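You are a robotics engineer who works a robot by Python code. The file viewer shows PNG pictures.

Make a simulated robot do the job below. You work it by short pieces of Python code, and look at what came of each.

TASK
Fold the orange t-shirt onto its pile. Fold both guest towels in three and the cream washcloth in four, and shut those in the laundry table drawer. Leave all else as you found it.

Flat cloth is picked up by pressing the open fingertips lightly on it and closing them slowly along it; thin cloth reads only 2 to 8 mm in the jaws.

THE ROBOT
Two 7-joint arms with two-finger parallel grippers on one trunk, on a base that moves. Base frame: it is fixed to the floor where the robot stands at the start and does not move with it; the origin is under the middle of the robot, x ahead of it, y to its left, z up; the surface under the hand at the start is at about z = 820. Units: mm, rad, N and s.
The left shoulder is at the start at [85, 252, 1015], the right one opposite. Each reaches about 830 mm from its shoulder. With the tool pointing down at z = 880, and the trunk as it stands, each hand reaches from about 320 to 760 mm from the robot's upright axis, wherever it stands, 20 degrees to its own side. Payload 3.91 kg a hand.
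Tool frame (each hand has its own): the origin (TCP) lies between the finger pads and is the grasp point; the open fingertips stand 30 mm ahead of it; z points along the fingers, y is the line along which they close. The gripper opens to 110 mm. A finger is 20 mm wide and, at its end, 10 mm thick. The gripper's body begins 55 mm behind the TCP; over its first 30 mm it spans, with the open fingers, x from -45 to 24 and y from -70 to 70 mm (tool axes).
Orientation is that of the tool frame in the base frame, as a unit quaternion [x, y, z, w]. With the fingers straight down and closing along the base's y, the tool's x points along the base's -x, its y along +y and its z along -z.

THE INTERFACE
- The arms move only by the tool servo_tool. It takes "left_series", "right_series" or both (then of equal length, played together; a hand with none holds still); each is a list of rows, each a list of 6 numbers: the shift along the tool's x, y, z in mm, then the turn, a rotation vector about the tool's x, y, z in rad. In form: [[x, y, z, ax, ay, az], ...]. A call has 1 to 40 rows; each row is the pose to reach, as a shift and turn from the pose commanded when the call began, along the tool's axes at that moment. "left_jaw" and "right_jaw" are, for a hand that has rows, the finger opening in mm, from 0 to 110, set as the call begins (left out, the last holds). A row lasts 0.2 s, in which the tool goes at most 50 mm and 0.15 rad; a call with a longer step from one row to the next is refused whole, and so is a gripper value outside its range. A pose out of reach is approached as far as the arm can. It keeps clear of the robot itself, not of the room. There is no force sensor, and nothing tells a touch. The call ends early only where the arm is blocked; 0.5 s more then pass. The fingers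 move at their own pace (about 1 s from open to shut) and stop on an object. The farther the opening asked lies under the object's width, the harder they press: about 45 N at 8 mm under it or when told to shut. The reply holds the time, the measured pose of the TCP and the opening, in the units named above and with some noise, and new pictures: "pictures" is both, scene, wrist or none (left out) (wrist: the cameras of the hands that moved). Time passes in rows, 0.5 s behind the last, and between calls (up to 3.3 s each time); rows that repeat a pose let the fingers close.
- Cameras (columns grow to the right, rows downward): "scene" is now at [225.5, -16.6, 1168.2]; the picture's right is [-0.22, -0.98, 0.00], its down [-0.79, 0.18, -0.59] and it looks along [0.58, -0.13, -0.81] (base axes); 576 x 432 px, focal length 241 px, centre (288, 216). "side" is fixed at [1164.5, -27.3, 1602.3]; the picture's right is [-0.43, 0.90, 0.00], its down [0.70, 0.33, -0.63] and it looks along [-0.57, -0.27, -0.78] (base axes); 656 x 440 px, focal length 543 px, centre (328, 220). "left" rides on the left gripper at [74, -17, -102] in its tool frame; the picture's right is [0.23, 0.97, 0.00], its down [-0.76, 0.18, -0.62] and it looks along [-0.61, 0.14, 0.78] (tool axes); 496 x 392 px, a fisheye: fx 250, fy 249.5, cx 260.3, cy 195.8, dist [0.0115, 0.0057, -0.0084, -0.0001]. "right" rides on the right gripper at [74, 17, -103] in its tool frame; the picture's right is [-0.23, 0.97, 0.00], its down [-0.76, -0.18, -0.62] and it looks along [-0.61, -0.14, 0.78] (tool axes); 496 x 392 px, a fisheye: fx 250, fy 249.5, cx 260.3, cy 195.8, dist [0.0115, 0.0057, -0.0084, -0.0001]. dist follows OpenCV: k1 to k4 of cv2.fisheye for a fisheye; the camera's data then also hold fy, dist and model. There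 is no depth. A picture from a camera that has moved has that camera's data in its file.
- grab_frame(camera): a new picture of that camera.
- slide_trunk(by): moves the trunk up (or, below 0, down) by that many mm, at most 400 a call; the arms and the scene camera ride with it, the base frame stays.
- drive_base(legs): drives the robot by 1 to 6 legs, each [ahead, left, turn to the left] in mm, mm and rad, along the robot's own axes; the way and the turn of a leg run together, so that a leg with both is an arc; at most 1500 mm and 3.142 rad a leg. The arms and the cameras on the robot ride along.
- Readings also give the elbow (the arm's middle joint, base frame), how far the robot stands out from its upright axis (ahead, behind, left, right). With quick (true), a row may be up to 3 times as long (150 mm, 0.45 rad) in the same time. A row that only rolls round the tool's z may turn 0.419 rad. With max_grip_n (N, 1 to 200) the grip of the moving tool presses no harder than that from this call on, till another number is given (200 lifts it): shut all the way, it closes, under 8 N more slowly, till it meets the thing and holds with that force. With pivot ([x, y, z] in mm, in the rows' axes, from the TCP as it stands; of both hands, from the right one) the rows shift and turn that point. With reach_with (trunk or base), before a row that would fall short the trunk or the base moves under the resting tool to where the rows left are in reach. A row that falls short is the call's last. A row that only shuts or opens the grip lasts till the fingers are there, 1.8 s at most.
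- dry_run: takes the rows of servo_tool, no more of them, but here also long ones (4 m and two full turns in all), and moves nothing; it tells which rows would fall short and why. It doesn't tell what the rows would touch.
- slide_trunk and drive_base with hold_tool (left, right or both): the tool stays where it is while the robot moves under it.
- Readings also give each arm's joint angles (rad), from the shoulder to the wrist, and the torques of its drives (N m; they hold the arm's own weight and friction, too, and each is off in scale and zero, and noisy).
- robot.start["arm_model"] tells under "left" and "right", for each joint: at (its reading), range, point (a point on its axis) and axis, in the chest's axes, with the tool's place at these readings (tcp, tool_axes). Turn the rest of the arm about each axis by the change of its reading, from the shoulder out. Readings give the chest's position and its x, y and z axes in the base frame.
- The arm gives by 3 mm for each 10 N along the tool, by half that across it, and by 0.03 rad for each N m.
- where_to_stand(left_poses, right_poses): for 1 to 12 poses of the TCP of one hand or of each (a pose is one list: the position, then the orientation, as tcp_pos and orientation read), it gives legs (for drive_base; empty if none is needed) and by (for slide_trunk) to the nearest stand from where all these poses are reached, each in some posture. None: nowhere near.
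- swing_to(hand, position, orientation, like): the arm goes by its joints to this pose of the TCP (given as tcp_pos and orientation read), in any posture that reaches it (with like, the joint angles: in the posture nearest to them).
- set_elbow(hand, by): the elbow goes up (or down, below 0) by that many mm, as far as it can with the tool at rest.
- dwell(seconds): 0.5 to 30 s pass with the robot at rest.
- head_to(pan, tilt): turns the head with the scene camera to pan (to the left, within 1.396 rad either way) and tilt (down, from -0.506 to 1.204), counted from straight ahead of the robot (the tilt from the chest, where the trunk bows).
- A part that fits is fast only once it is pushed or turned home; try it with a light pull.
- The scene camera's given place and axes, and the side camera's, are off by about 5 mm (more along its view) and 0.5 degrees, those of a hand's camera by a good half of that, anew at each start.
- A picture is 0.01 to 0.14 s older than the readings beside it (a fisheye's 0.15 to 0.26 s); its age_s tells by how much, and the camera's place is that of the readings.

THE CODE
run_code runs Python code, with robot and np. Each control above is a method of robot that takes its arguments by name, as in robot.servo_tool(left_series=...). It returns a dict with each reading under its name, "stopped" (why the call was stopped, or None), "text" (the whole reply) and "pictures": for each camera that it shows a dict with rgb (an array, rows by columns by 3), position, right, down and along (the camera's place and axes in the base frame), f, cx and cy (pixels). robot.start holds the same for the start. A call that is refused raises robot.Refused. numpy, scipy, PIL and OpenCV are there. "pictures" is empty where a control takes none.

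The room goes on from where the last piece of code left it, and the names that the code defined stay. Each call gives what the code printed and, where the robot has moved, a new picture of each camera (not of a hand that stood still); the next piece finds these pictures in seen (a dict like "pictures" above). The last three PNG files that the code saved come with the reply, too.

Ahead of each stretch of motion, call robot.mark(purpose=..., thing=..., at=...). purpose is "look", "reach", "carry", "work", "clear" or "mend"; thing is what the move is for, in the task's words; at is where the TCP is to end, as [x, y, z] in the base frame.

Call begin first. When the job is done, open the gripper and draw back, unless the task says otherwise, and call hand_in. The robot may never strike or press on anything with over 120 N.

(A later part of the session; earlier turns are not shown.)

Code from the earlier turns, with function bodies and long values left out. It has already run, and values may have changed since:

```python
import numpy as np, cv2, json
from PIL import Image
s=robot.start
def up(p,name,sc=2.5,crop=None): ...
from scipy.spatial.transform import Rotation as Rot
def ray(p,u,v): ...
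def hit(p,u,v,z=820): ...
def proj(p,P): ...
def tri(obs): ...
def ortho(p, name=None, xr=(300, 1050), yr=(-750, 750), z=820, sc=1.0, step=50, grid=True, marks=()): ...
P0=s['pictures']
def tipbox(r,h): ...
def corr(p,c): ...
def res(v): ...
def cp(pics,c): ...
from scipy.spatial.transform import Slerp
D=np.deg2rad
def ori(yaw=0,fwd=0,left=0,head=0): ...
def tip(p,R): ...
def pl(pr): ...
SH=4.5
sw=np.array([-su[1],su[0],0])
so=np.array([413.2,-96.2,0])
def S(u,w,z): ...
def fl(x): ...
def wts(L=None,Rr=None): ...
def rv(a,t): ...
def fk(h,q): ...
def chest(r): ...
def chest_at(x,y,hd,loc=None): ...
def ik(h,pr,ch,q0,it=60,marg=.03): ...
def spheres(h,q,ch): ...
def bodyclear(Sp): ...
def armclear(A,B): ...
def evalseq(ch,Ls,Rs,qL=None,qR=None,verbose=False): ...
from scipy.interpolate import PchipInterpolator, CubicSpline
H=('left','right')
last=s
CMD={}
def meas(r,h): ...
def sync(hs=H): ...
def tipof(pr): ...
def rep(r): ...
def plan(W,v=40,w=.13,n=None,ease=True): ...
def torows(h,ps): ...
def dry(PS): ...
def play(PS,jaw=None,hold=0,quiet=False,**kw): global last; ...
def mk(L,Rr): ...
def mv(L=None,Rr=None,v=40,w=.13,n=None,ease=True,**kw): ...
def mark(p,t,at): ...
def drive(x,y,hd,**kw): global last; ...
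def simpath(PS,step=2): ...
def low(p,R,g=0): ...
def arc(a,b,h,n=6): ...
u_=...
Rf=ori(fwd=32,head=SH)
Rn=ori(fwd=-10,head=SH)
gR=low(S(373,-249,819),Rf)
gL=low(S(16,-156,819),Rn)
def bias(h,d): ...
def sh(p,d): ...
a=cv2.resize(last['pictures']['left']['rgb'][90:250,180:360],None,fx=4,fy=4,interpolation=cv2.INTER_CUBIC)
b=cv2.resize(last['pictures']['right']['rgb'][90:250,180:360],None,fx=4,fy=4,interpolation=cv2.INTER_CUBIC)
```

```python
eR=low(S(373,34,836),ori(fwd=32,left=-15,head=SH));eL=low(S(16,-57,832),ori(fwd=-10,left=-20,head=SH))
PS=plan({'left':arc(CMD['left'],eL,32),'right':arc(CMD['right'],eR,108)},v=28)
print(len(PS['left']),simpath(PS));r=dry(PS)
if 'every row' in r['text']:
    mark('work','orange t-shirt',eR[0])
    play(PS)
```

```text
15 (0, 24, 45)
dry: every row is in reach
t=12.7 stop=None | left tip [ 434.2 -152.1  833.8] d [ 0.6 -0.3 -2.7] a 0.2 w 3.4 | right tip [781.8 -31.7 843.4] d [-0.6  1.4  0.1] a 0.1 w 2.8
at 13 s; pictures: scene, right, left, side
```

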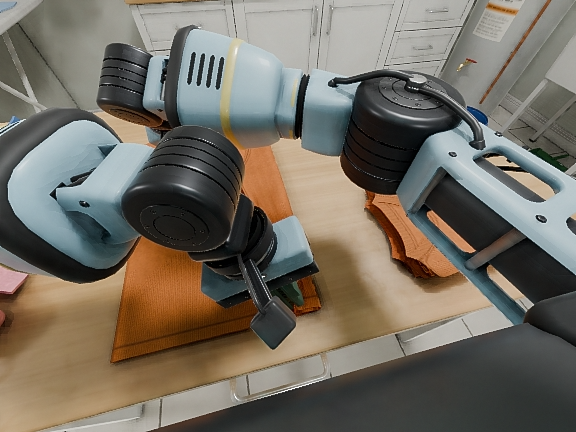

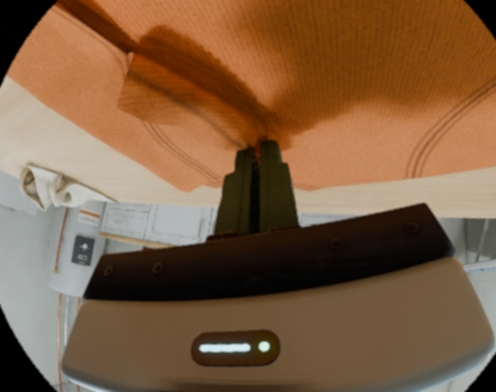

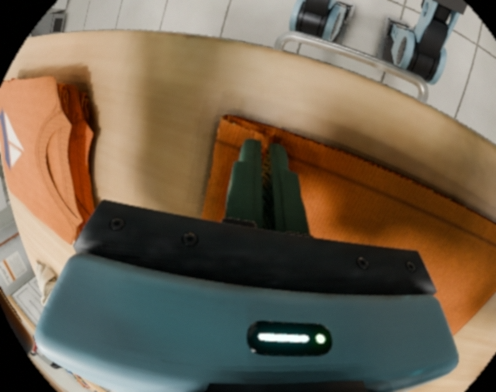

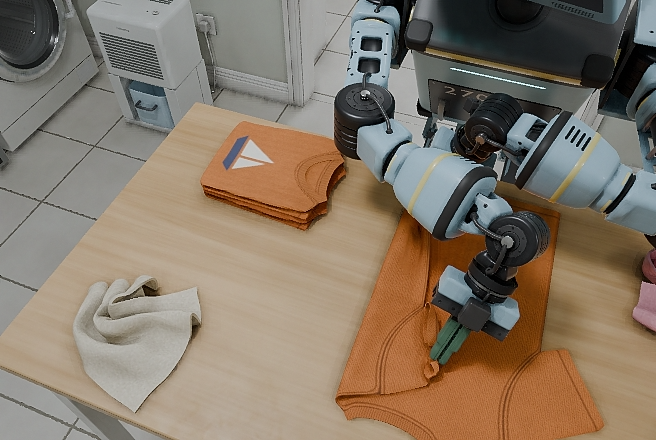

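```python
def ortho2(p,name=None,ur=(-60,560),wr=(-320,320),z=824,sc=1.6,step=50,org=None,ang=None,marks=(),grid=True):
    """top view in a turned frame (default: the shirt's)"""
    org=so if org is None else np.array([org[0],org[1],0.]);ang=SH if ang is None else ang
    Z=Rot.from_rotvec([0,0,-D(ang)]);q=dict(p);q['position']=Z.apply(p['position']-org)
    for k in('right','down','along'):q[k]=Z.apply(p[k])
    return ortho(q,name,xr=ur,yr=wr,z=z,sc=sc,step=step,marks=marks,grid=grid)
ortho2(cp(seen,'side'),'a.png',marks=[(u,-96) for u in range(0,500,50)])
a=ortho2(cp(seen,'left'),None,ur=(-30,130),wr=(-140,20),sc=4,step=20,z=826);b=ortho2(cp(seen,'right'),None,ur=(240,520),wr=(-160,120),sc=640/280,step=20,z=826)
Image.fromarray(np.hstack([a,b[:640]])).save('b.png')
```

```text
at 13 s; pictures: a.png, b.png
```

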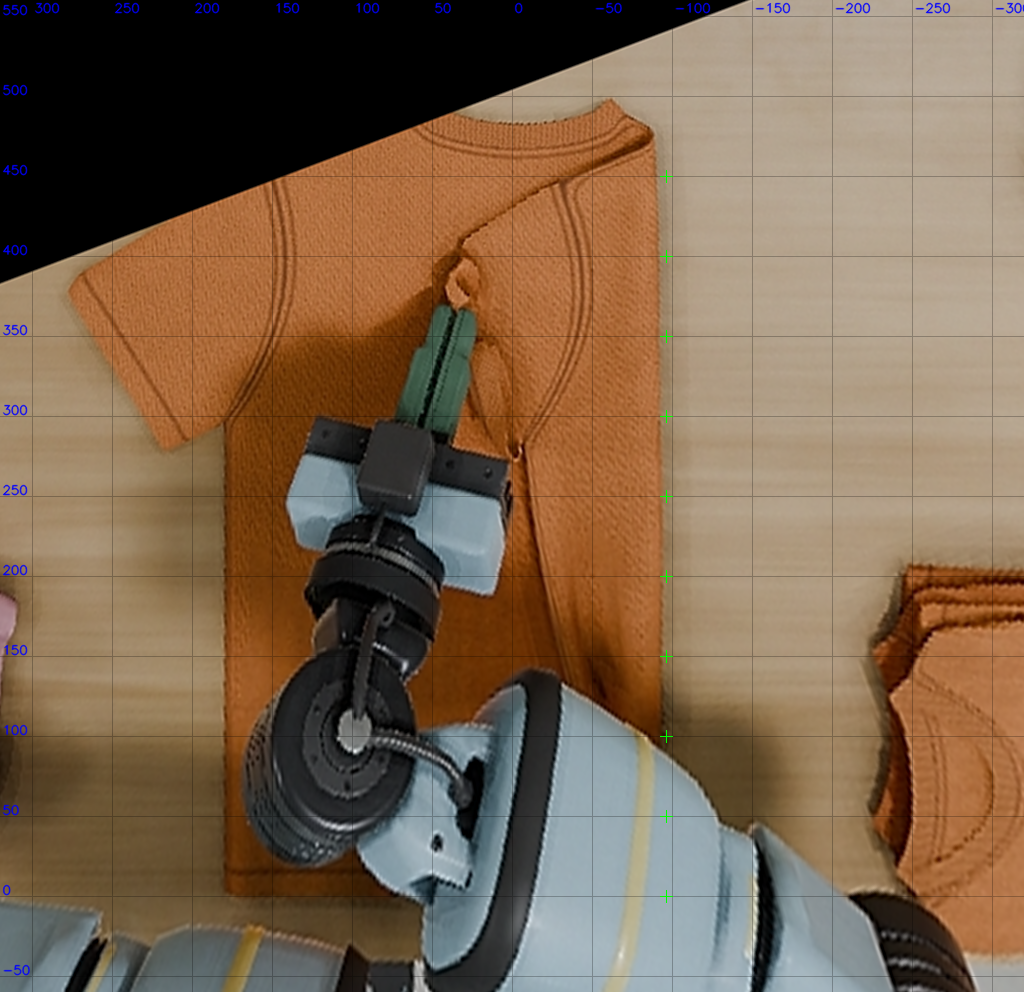

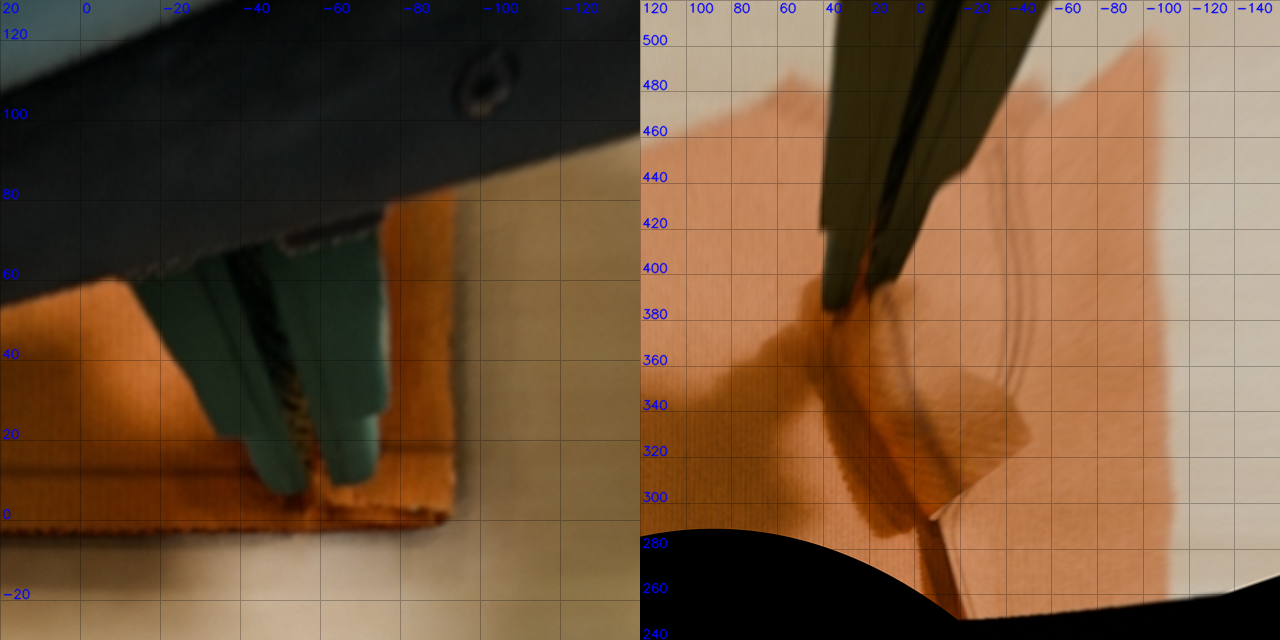

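```python
L=[tip(tipof(CMD['left'])+sw*14+[0,0,5],ori(fwd=-10,left=-12,head=SH)),low(S(16,-10,838),ori(fwd=-10,left=-4,head=SH),50),low(S(25,30,875),ori(fwd=-10,head=SH),50)]
Rr=[tip(tipof(CMD['right'])+sw*10+[0,0,4],ori(fwd=32,left=-9,head=SH)),low(S(373,72,841),ori(fwd=32,left=-3,head=SH),50),low(S(360,85,880),ori(fwd=32,head=SH),50)]
PS=plan(mk(L,Rr),v=18);print(len(PS['left']),simpath(PS));r=dry(PS)
if 'every row' in r['text']:
    mark('clear','orange t-shirt',Rr[-1][0])
    play(PS,jaw=50)
```

```text
8 (0, 26, 42)
dry: every row is in reach
t=14.9 stop=None | left tip [435.1 -64.5 873.8] d [-0.7 -0.1 -3. ] a 0.2 w 50.1 | right tip [765.4  16.  885.1] d [-0.1 -0.7 -0.2] a 0.3 w 50.0
at 15 s; pictures: scene, right, left, side
```

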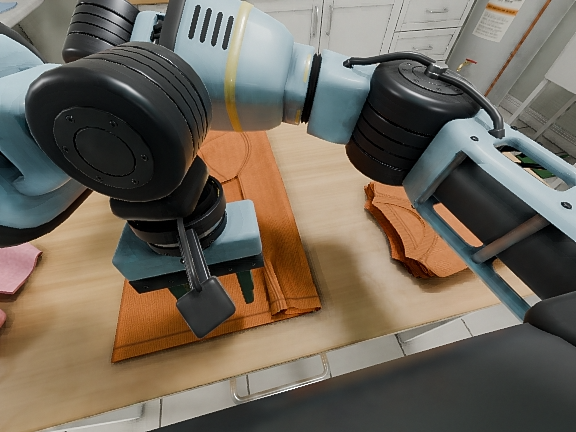

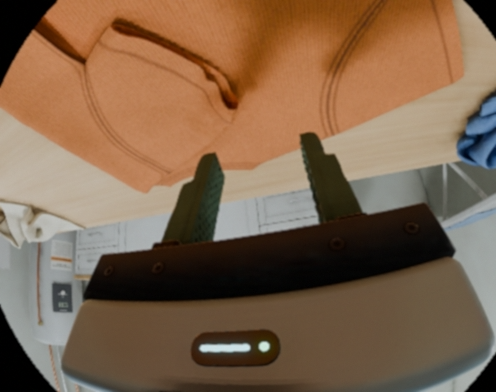

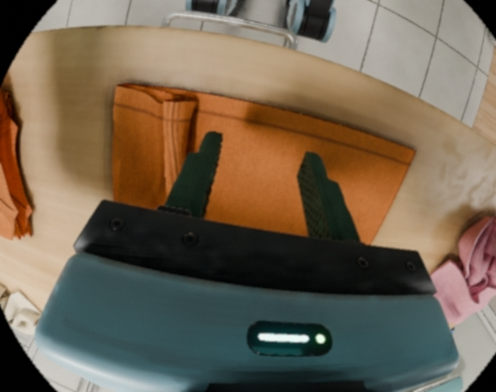

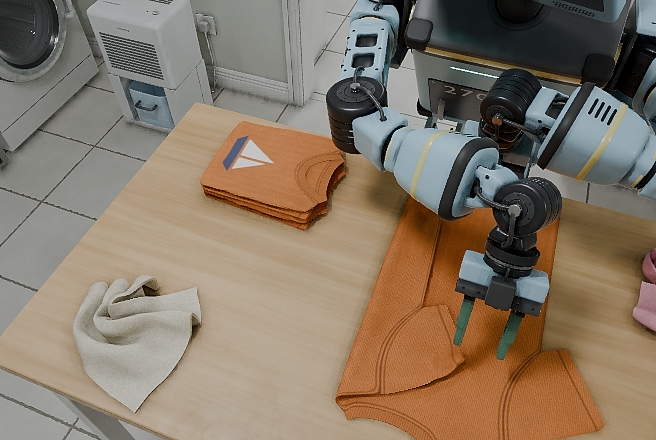

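```python
ortho2(cp(seen,'side'),'a.png',marks=[(u,-96) for u in range(0,500,50)])
a=ortho2(cp(seen,'left'),None,ur=(-30,130),wr=(-120,40),sc=4,step=20,z=826);b=ortho2(cp(seen,'scene'),None,ur=(-30,130),wr=(-120,40),sc=4,step=20,z=826)
Image.fromarray(np.hstack([a,b[:640]])).save('b.png')
a=cv2.resize(seen['left']['rgb'][60:220,90:260],None,fx=4,fy=4,interpolation=cv2.INTER_CUBIC);b=cv2.resize(seen['scene']['rgb'][250:330,240:330],None,fx=8,fy=8,interpolation=cv2.INTER_CUBIC)
Image.fromarray(np.hstack([a,b])).save('c.png')
```

```text
at 15 s; pictures: a.png, b.png, c.png
```

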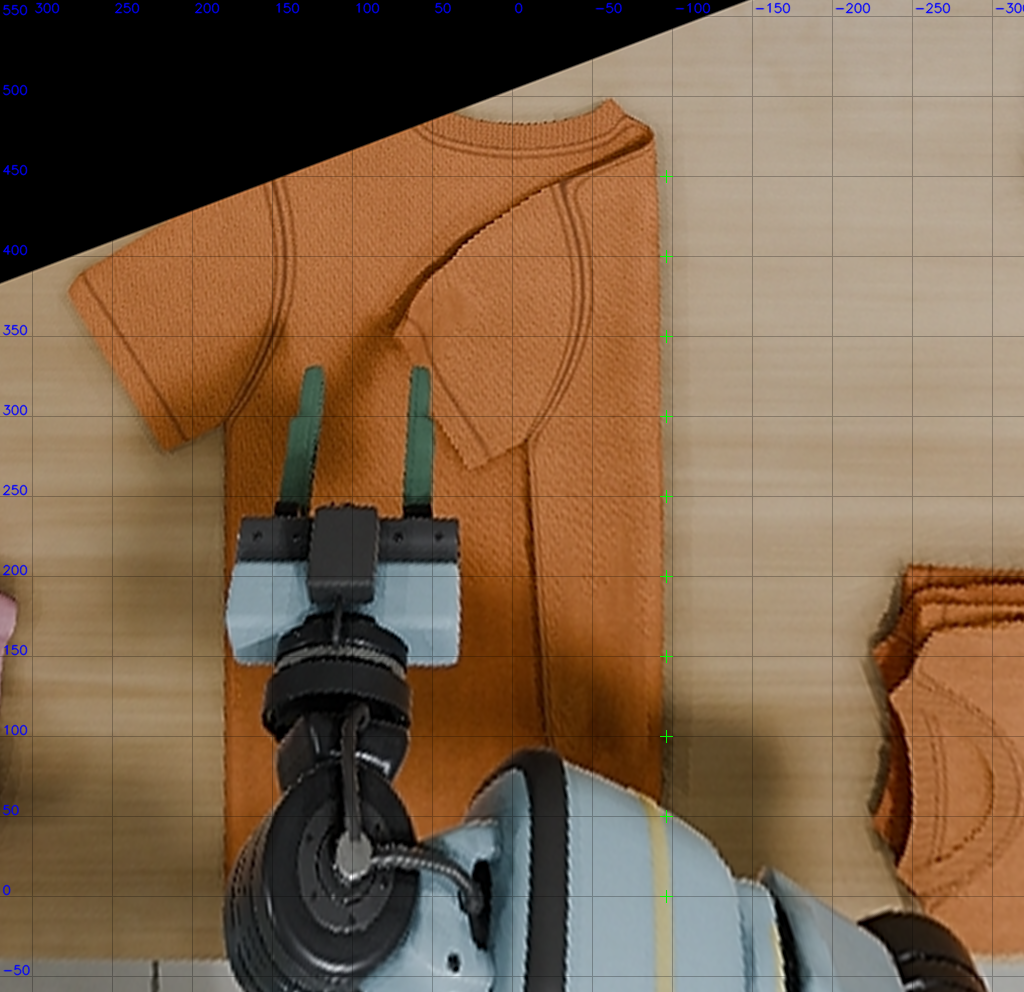

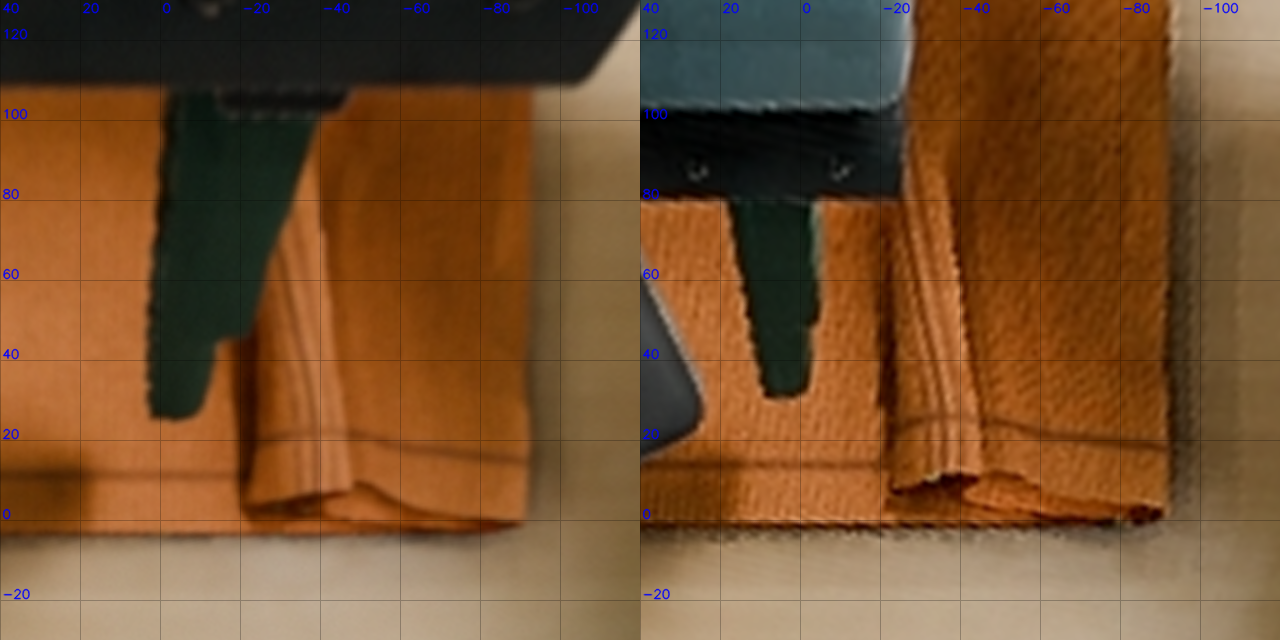

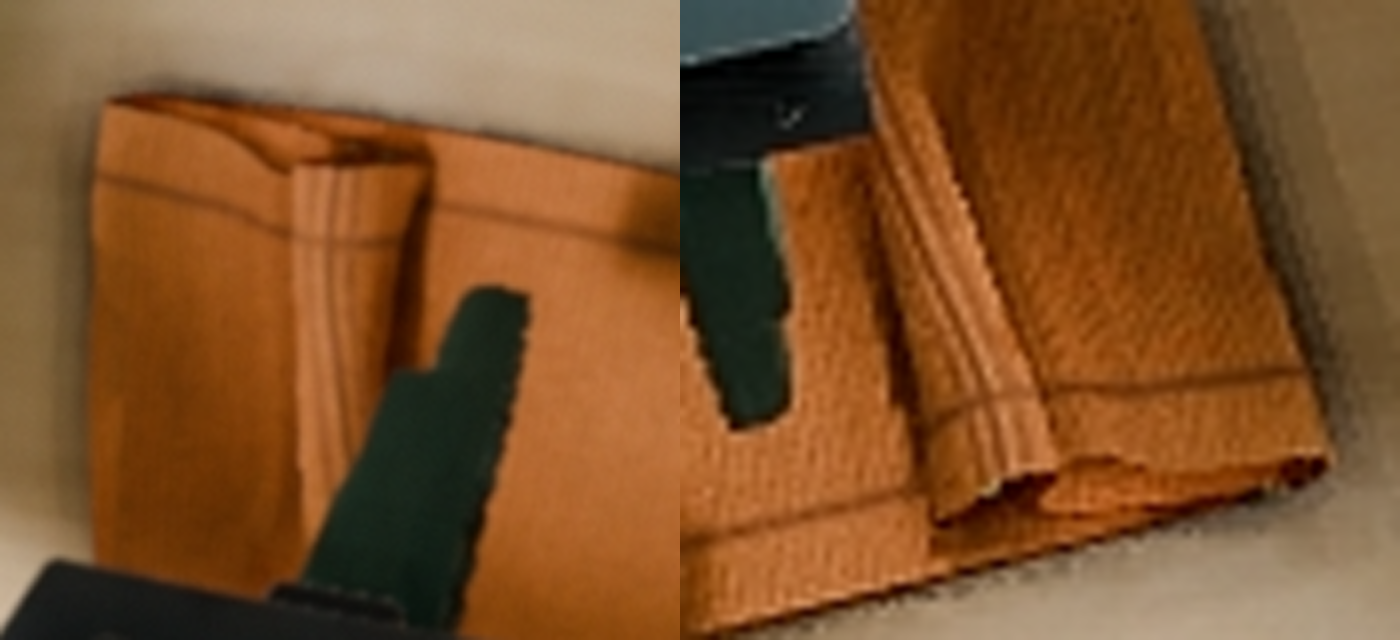

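```python
bias('left',[-.5,0,-3])
gL=low(S(374,247,818),Rf);gR=low(S(16,156,818),Rn)
W={'left':[low(S(90,170,895),ori(fwd=0,head=SH)),low(S(240,255,895),ori(fwd=15,head=SH)),low(S(335,255,870),ori(fwd=26,head=SH)),u_(gL,15)],
   'right':[low(S(310,-20,895),ori(fwd=22,head=SH)),low(S(170,-50,885),ori(fwd=5,head=SH)),low(S(70,10,858),Rn),u_(gR,15)]}
PS=plan(W,v=44);print(len(PS['left']),simpath(PS));r=dry(PS)
if 'every row' in r['text']:
    mark('reach','orange t-shirt',gL[0])
    play(PS,jaw=38,pictures='wrist')
    PA=last['pictures']
    a=ortho2(cp(PA,'right'),None,ur=(-30,130),wr=(60,220),sc=4,step=20,z=823);b=ortho2(cp(PA,'left'),None,ur=(280,440),wr=(160,320),sc=4,step=20,z=823)
    Image.fromarray(np.hstack([a,b])).save('a.png')
```

```text
15 (0, 29, 56)
dry: every row is in reach
t=18.3 stop=None | left tip [767.5 178.  839. ] d [ 0.9 -1.2  0.8] a 0.4 w 38.0 | right tip [417.5  59.7 836.9] d [ 0.7 -0.8  2.1] a 0.3 w 37.2
at 18 s; pictures: scene, right, left, side, a.png
```

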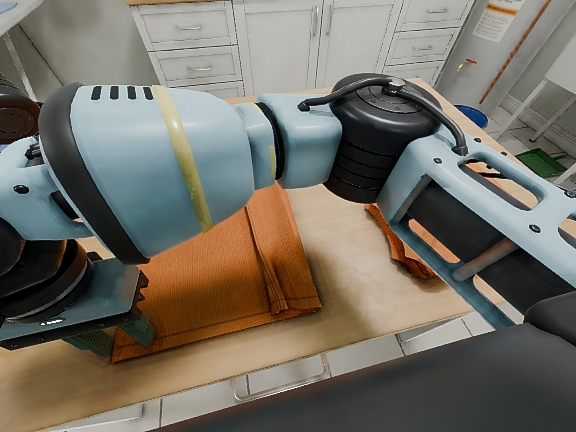

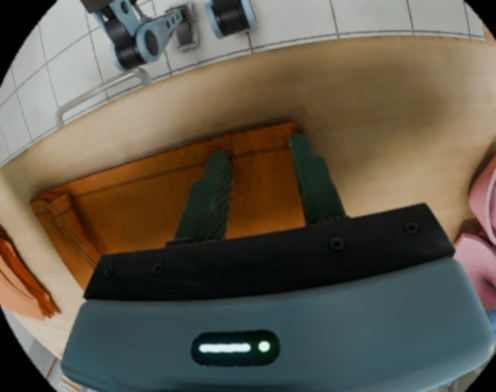

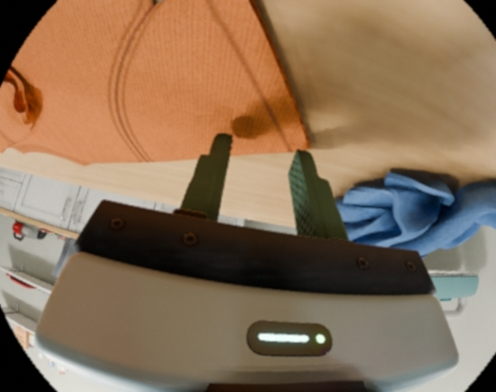

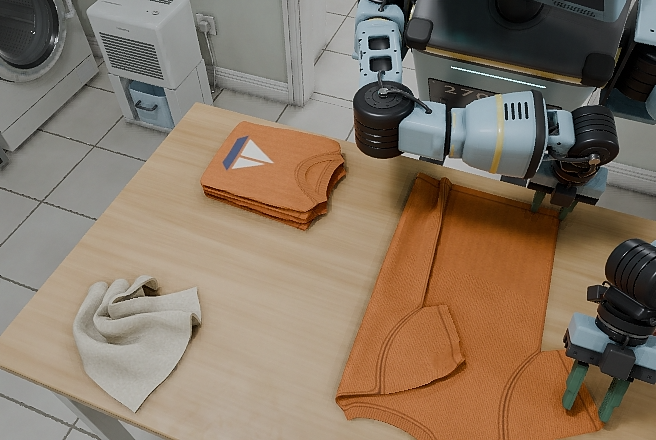

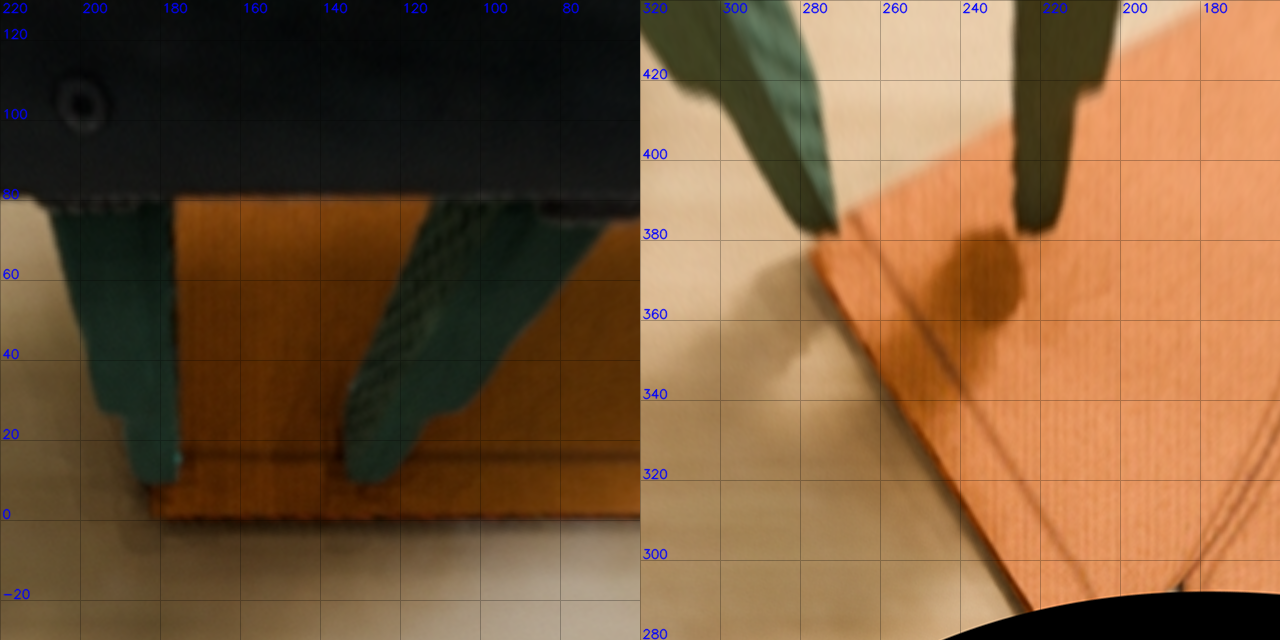

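```python
def rebias(hs=H,k=1.):
    for h in hs: bias(h,k*(meas(last,h)[0]-CMD[h][0]))
rebias(k=.8)
gL=sh(gL,-sw*2)
mv([gL],[gR],n=3,hold=1)
mv([sh(CMD['left'],-sw*14)],[sh(CMD['right'],-sw*14)],n=10,ease=False,jaw=0,max_grip_n=7.5)
mv([sh(CMD['left'],-sw*2+[0,0,1])],[sh(CMD['right'],-sw*2+[0,0,1])],n=2,ease=False,jaw=0,max_grip_n=30)
```

```text
t=19.2 stop=None | left tip [767.5 177.6 825.8] d [0.5 0.3 2.5] a 0.3 w 38.0 | right tip [416.2  60.1 824.3] d [-0.6 -0.4  4.5] a 0.3 w 37.2 
t=21.6 stop=None | left tip [768.8 166.  827.6] d [0.7 2.4 4.3] a 0.4 w 3.8 | right tip [417.3  49.6 822.8] d [-0.8  3.   3.1] a 0.2 w 5.0 
t=22.6 stop=None | left tip [769.6 163.9 827.6] d [1.4 2.4 3.3] a 0.3 w 2.9 | right tip [416.8  47.6 823.3] d [-1.5  2.9  2.6] a 0.3 w 4.1
at 23 s; pictures: scene, right, left, side
```

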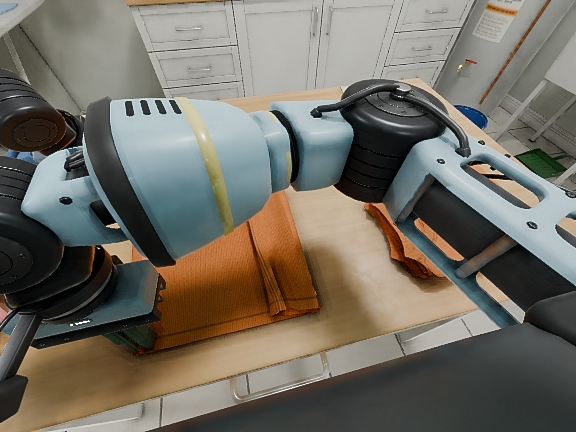

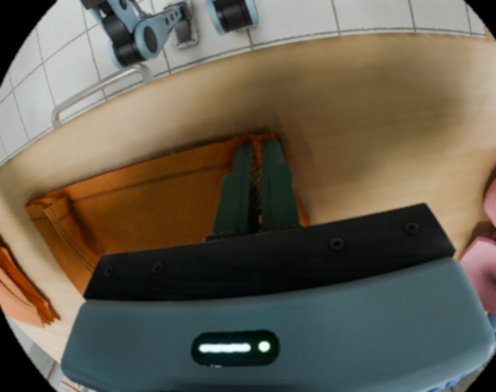

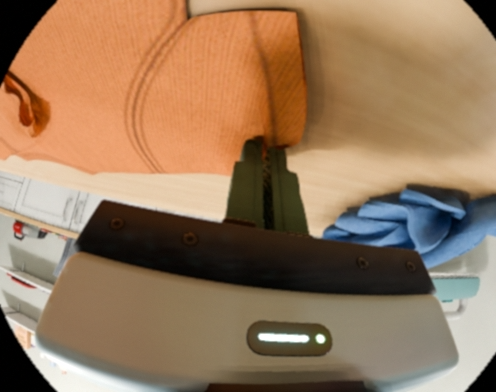

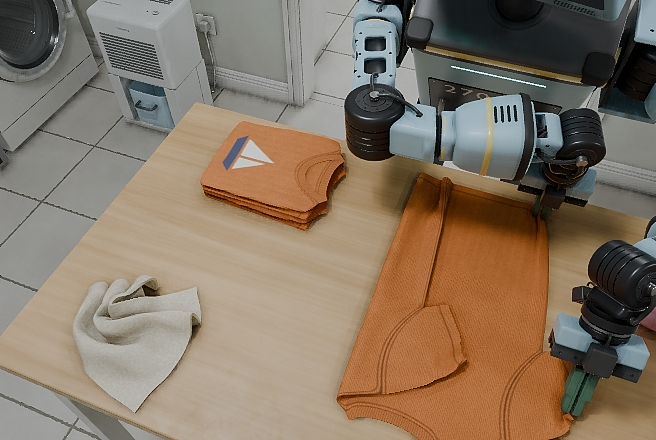

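```python
eL=low(S(376,-28,842),ori(fwd=32,left=15,head=SH));eR=low(S(16,62,831),ori(fwd=-10,left=20,head=SH))
PS=plan({'left':arc(CMD['left'],eL,104),'right':arc(CMD['right'],eR,32)},v=28)
print(len(PS['left']),simpath(PS));r=dry(PS)
if 'every row' in r['text']:
    mark('work','orange t-shirt',eL[0])
    play(PS,pictures='both');PA=last['pictures']
    ortho2(cp(robot.grab_frame(camera='side')['pictures'],'side'),'a.png',marks=[(u,96) for u in range(0,500,50)])
    a=ortho2(cp(PA,'right'),None,ur=(-30,130),wr=(-20,140),sc=4,step=20,z=828);b=ortho2(cp(PA,'left'),None,ur=(240,520),wr=(-130,150),sc=640/280,step=20,z=830)
    Image.fromarray(np.hstack([a,b[:640]])).save('b.png')
```

```text
15 (0, 25, 46)
dry: every row is in reach
t=26.0 stop=None | left tip [788.4 -95.3 848.1] d [-2.  -0.6 -1.2] a 0.3 w 2.9 | right tip [423.2 -32.5 833. ] d [-1.1  0.7 -2.4] a 0.1 w 4.1
at 26 s; pictures: scene, right, left, side, a.png, b.png
```

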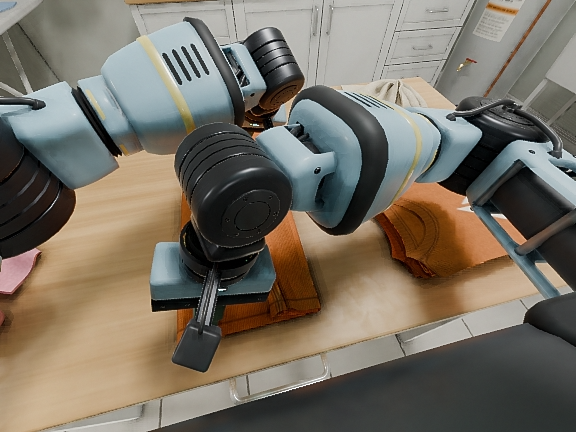

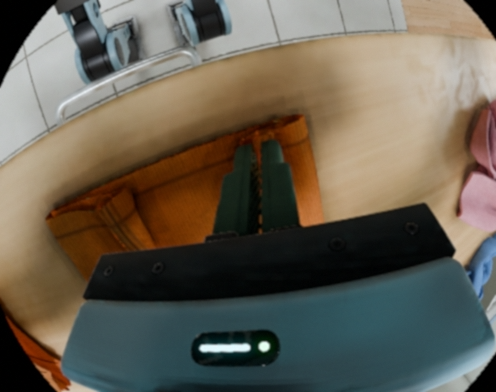

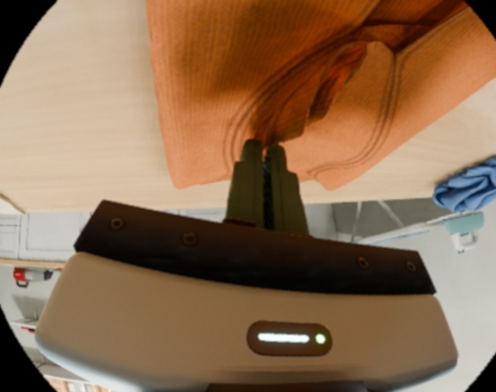

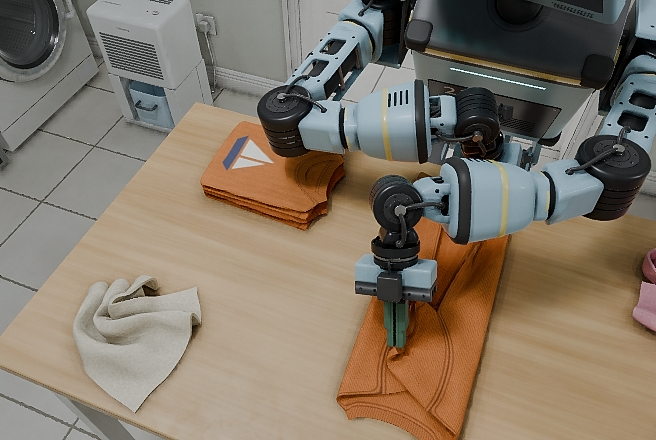

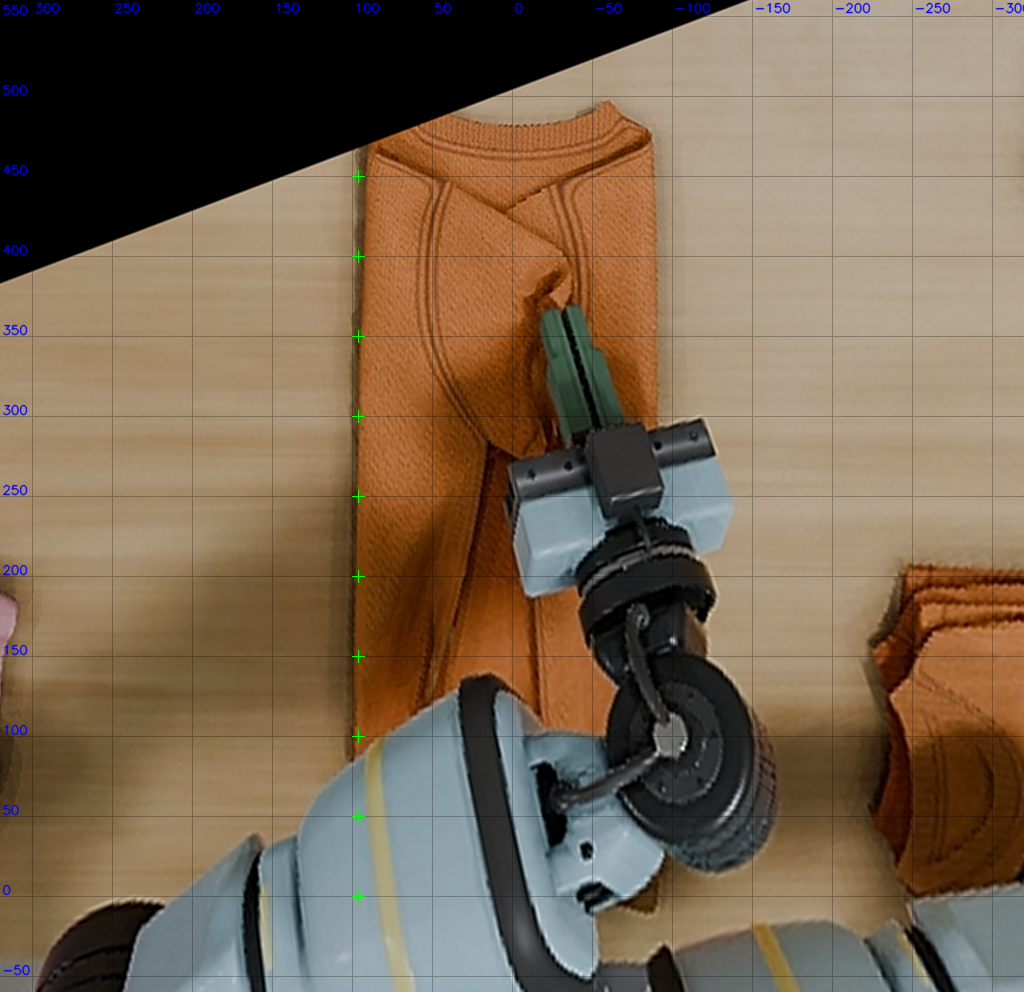

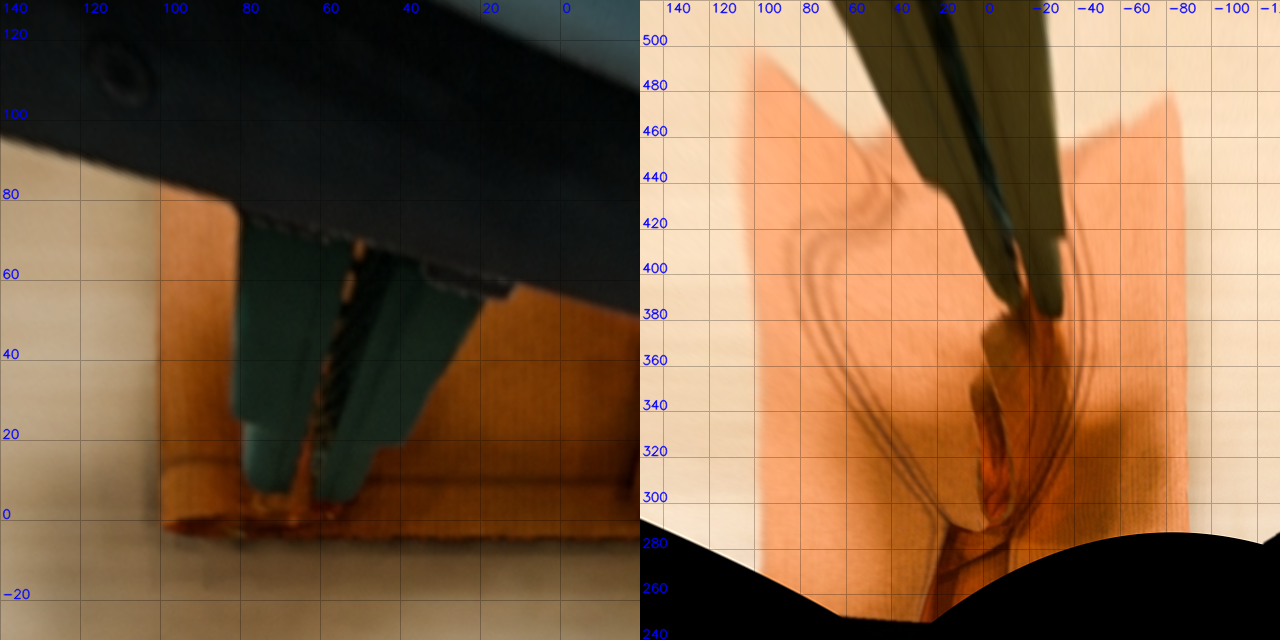

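```python
rebias(k=.7)
L=[tip(tipof(CMD['left'])-sw*10+[0,0,3],ori(fwd=32,left=9,head=SH)),low(S(376,-72,845),ori(fwd=32,left=3,head=SH),50),low(S(370,-85,885),ori(fwd=32,head=SH),50)]
Rr=[tip(tipof(CMD['right'])-sw*14+[0,0,4],ori(fwd=-10,left=12,head=SH)),low(S(16,14,835),ori(fwd=-10,left=4,head=SH),50),low(S(16,-12,846),ori(fwd=-10,head=SH),50)]
L+=[low(S(365,-20,915),ori(20,fwd=28,head=SH)),low(S(350,110,925),ori(0,fwd=20,head=SH))];Rr+=[low(S(35,-90,885),ori(fwd=-5,head=SH)),low(S(130,-170,915),ori(20,head=SH))]
L[-2]=low(S(365,-20,915),ori(0,fwd=28,head=SH));L[-1]=low(S(340,110,925),ori(-20,fwd=15,head=SH))
P1=plan(mk(L[:3],Rr[:3]),v=18)
sv=dict(CMD)
for h in H: CMD[h]=P1[h][-1]
P2=plan(mk(L[3:],Rr[3:]),v=44);CMD.update(sv)
PS={h:P1[h][:-2]+P1[h][-1:]+P2[h][1:] for h in H}
print(len(PS['left']),simpath(PS))
try:
    r=dry(PS)
    if 'every row' in r['text']:
        mark('clear','orange t-shirt',L[-1][0])
        play(PS,jaw=50)
except robot.Refused as e: print(e)
```

```text
12 (0, 19, 41)
dry: every row is in reach
row 7 steps farther than a row can; nothing moved
at 26 s; pictures: scene, side
```

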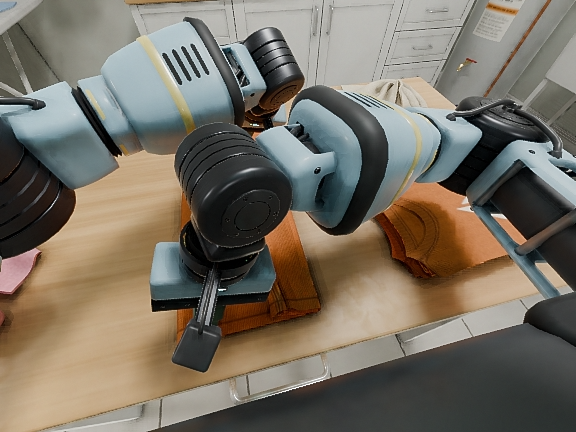

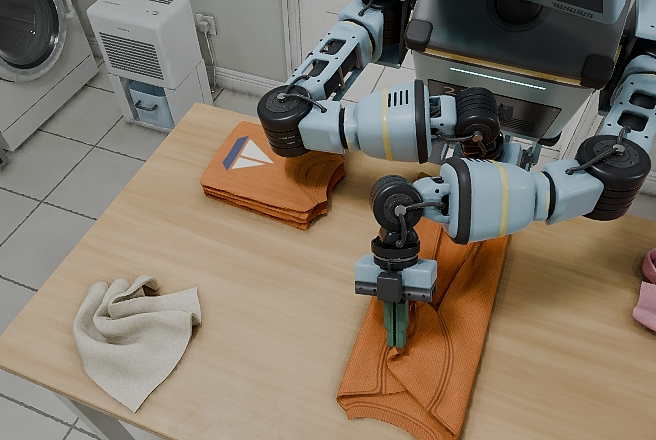

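```python
def plan(W,v=40,w=.13,n=None,ease=True):
    full={h:[CMD[h]]+list(p) for h,p in W.items()};m=len(next(iter(full.values())))
    V=list(v) if np.ndim(v) else [v]*(m-1)
    seg=[max(max(np.linalg.norm(p[i+1][0]-p[i][0])/V[i],(p[i+1][1]*p[i][1].inv()).magnitude()/w) for p in full.values()) for i in range(m-1)]
    T=np.r_[0,np.cumsum(np.maximum(seg,.05))]
    F={h:(PchipInterpolator(T,np.array([a[0] for a in p])),Slerp(T,Rot.concatenate([a[1] for a in p]))) for h,p in full.items()}
    N=n or max(1,int(np.ceil(T[-1]+(1.2 if ease and T[-1]>1 else 0))))
    while True:
        sp=np.ones(N)
        if ease and N>=3: sp[0]=sp[-1]=.45
        if ease and N>=6: sp[0]=sp[-1]=.4;sp[1]=sp[-2]=.85
        t=np.minimum(np.cumsum(sp)/sp.sum()*T[-1],T[-1])
        out={h:[(f(x),g(x)) for x in t] for h,(f,g) in F.items()}
        if all(np.linalg.norm(b[0]-a[0])<49.5 and (b[1]*a[1].inv()).magnitude()<.148 for h in out for a,b in zip([CMD[h]]+out[h],out[h])): return out
        N+=1
def go(L=None,Rr=None,v=42,w=.14,n=None,ease=True,m=None,**kw):
    PS=plan(mk(L,Rr),v,w,n,ease);r=robot.dry_run(**{h+'_series':torows(h,p[:40]) for h,p in PS.items()})
    if 'every row' not in r['text']:
        print('NOT MOVED',len(next(iter(PS.values()))),r['text'],simpath(PS));raise RuntimeError('reach')
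    if m: mark(m[0],m[1],next(iter(PS.values()))[-1][0])
    return play(PS,**kw)
L=L[:3]+[low(S(365,-10,912),ori(-10,fwd=25,head=SH)),low(S(335,110,915),ori(-35,fwd=15,head=SH))]
Rr=Rr[:3]+[low(S(35,-90,885),ori(10,fwd=-5,head=SH)),low(S(150,-150,915),ori(35,head=SH))]
go(L,Rr,v=[18,18,24,44,44],m=('clear','orange t-shirt'),jaw=50)
```

```text
t=28.7 stop=None | left tip [741.8  43.7 918.1] d [ 3.3  4.1 -0.2] a 0.3 w 49.9 | right tip [ 573.7 -231.8  914.5] d [-0.7  2.2 -0.5] a 0.2 w 50.2
at 29 s; pictures: scene, right, left, side
```

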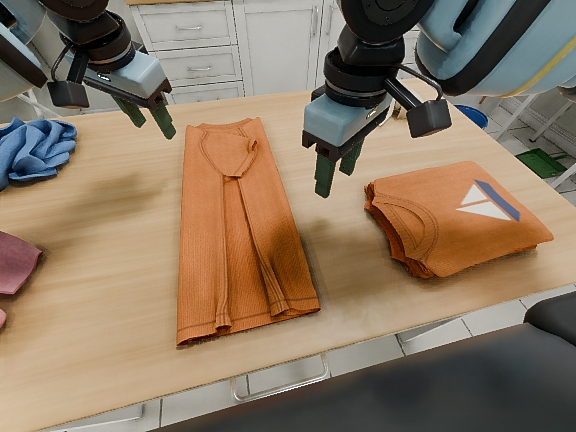

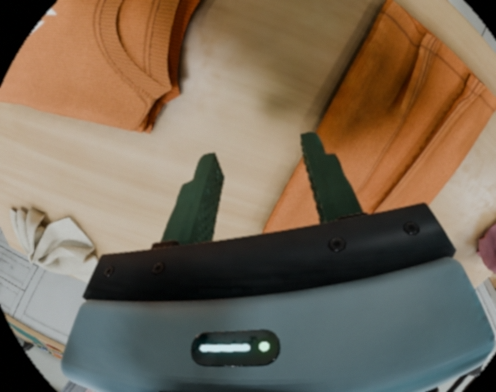

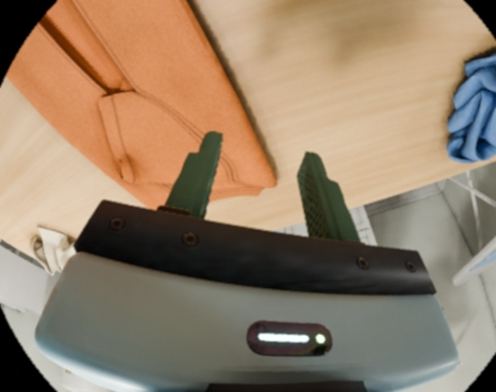

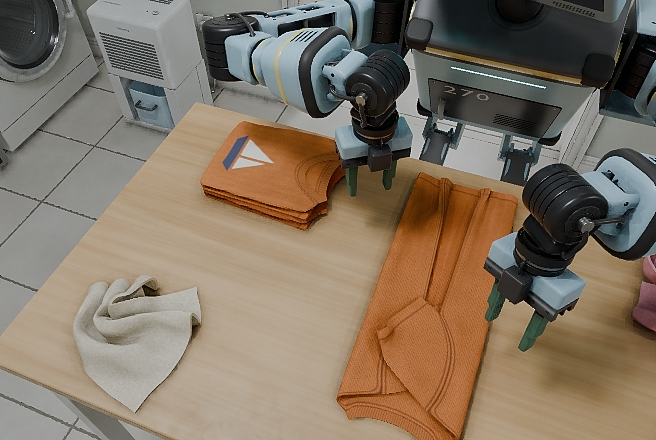

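```python
a=ortho2(cp(seen,'side'),None,ur=(-130,540),wr=(-170,170),sc=1.6,z=826);b=ortho2(cp(seen,'scene'),None,ur=(-130,540),wr=(-170,170),sc=1.6,z=826)
Image.fromarray(np.hstack([a,b])).save('a.png')
def torobot(p,r):
    x,y,h=r['robot x, y, heading'];Z=Rot.from_rotvec([0,0,-h]);q=dict(p);q['position']=Z.apply(p['position']-[x,y,0])
    for k in('right','down','along'):q[k]=Z.apply(p[k])
    return q
A=torobot(cp(P0,'side'),s);B=torobot(cp(seen,'side'),last)
for n,a,b in(('bottom bumper',(482,98),(421,112)),('top bumper',(495,14),(420,34)),('2 of 270',(515,73),(449,90)),('wheel',(470,160),(422,160))):
    print(n,tri([(A,*a),(B,*b)]))
print('handle',tri([(cp(P0,'scene'),293,310),(cp(seen,'scene'),239,401)]),tri([(cp(P0,'scene'),358,286),(cp(seen,'scene'),328,377)]))
print('roots',tri([(cp(P0,'scene'),281.5,292),(cp(seen,'scene'),232,380)]),tri([(cp(P0,'scene'),353,269),(cp(seen,'scene'),324,354)]))
PS1=dict(seen)
up(seen['side'],'b.png',5,crop=(380,0,656,230))
```

```text
bottom bumper (array([  56.2, -144.9,  766.7]), [1.9, 1.9])
top bumper (array([ 244.5, -139.3, 1084.9]), [0.1, 0.1])
2 of 270 (array([163.8, -81.6, 926.9]), [0.1, 0.1])
wheel (array([-514.1, -194.3,   42.8]), [16.0, 16.0])
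handle (array([335. , -59.9, 744.4]), [1.7, 1.7]) (array([ 345.6, -186.6,  746.9]), [2.5, 2.5])
roots (array([363. , -49.7, 755.4]), [2.3, 2.3]) (array([ 374.2, -186.2,  757.6]), [2.6, 2.6])
at 29 s; pictures: a.png, b.png
```

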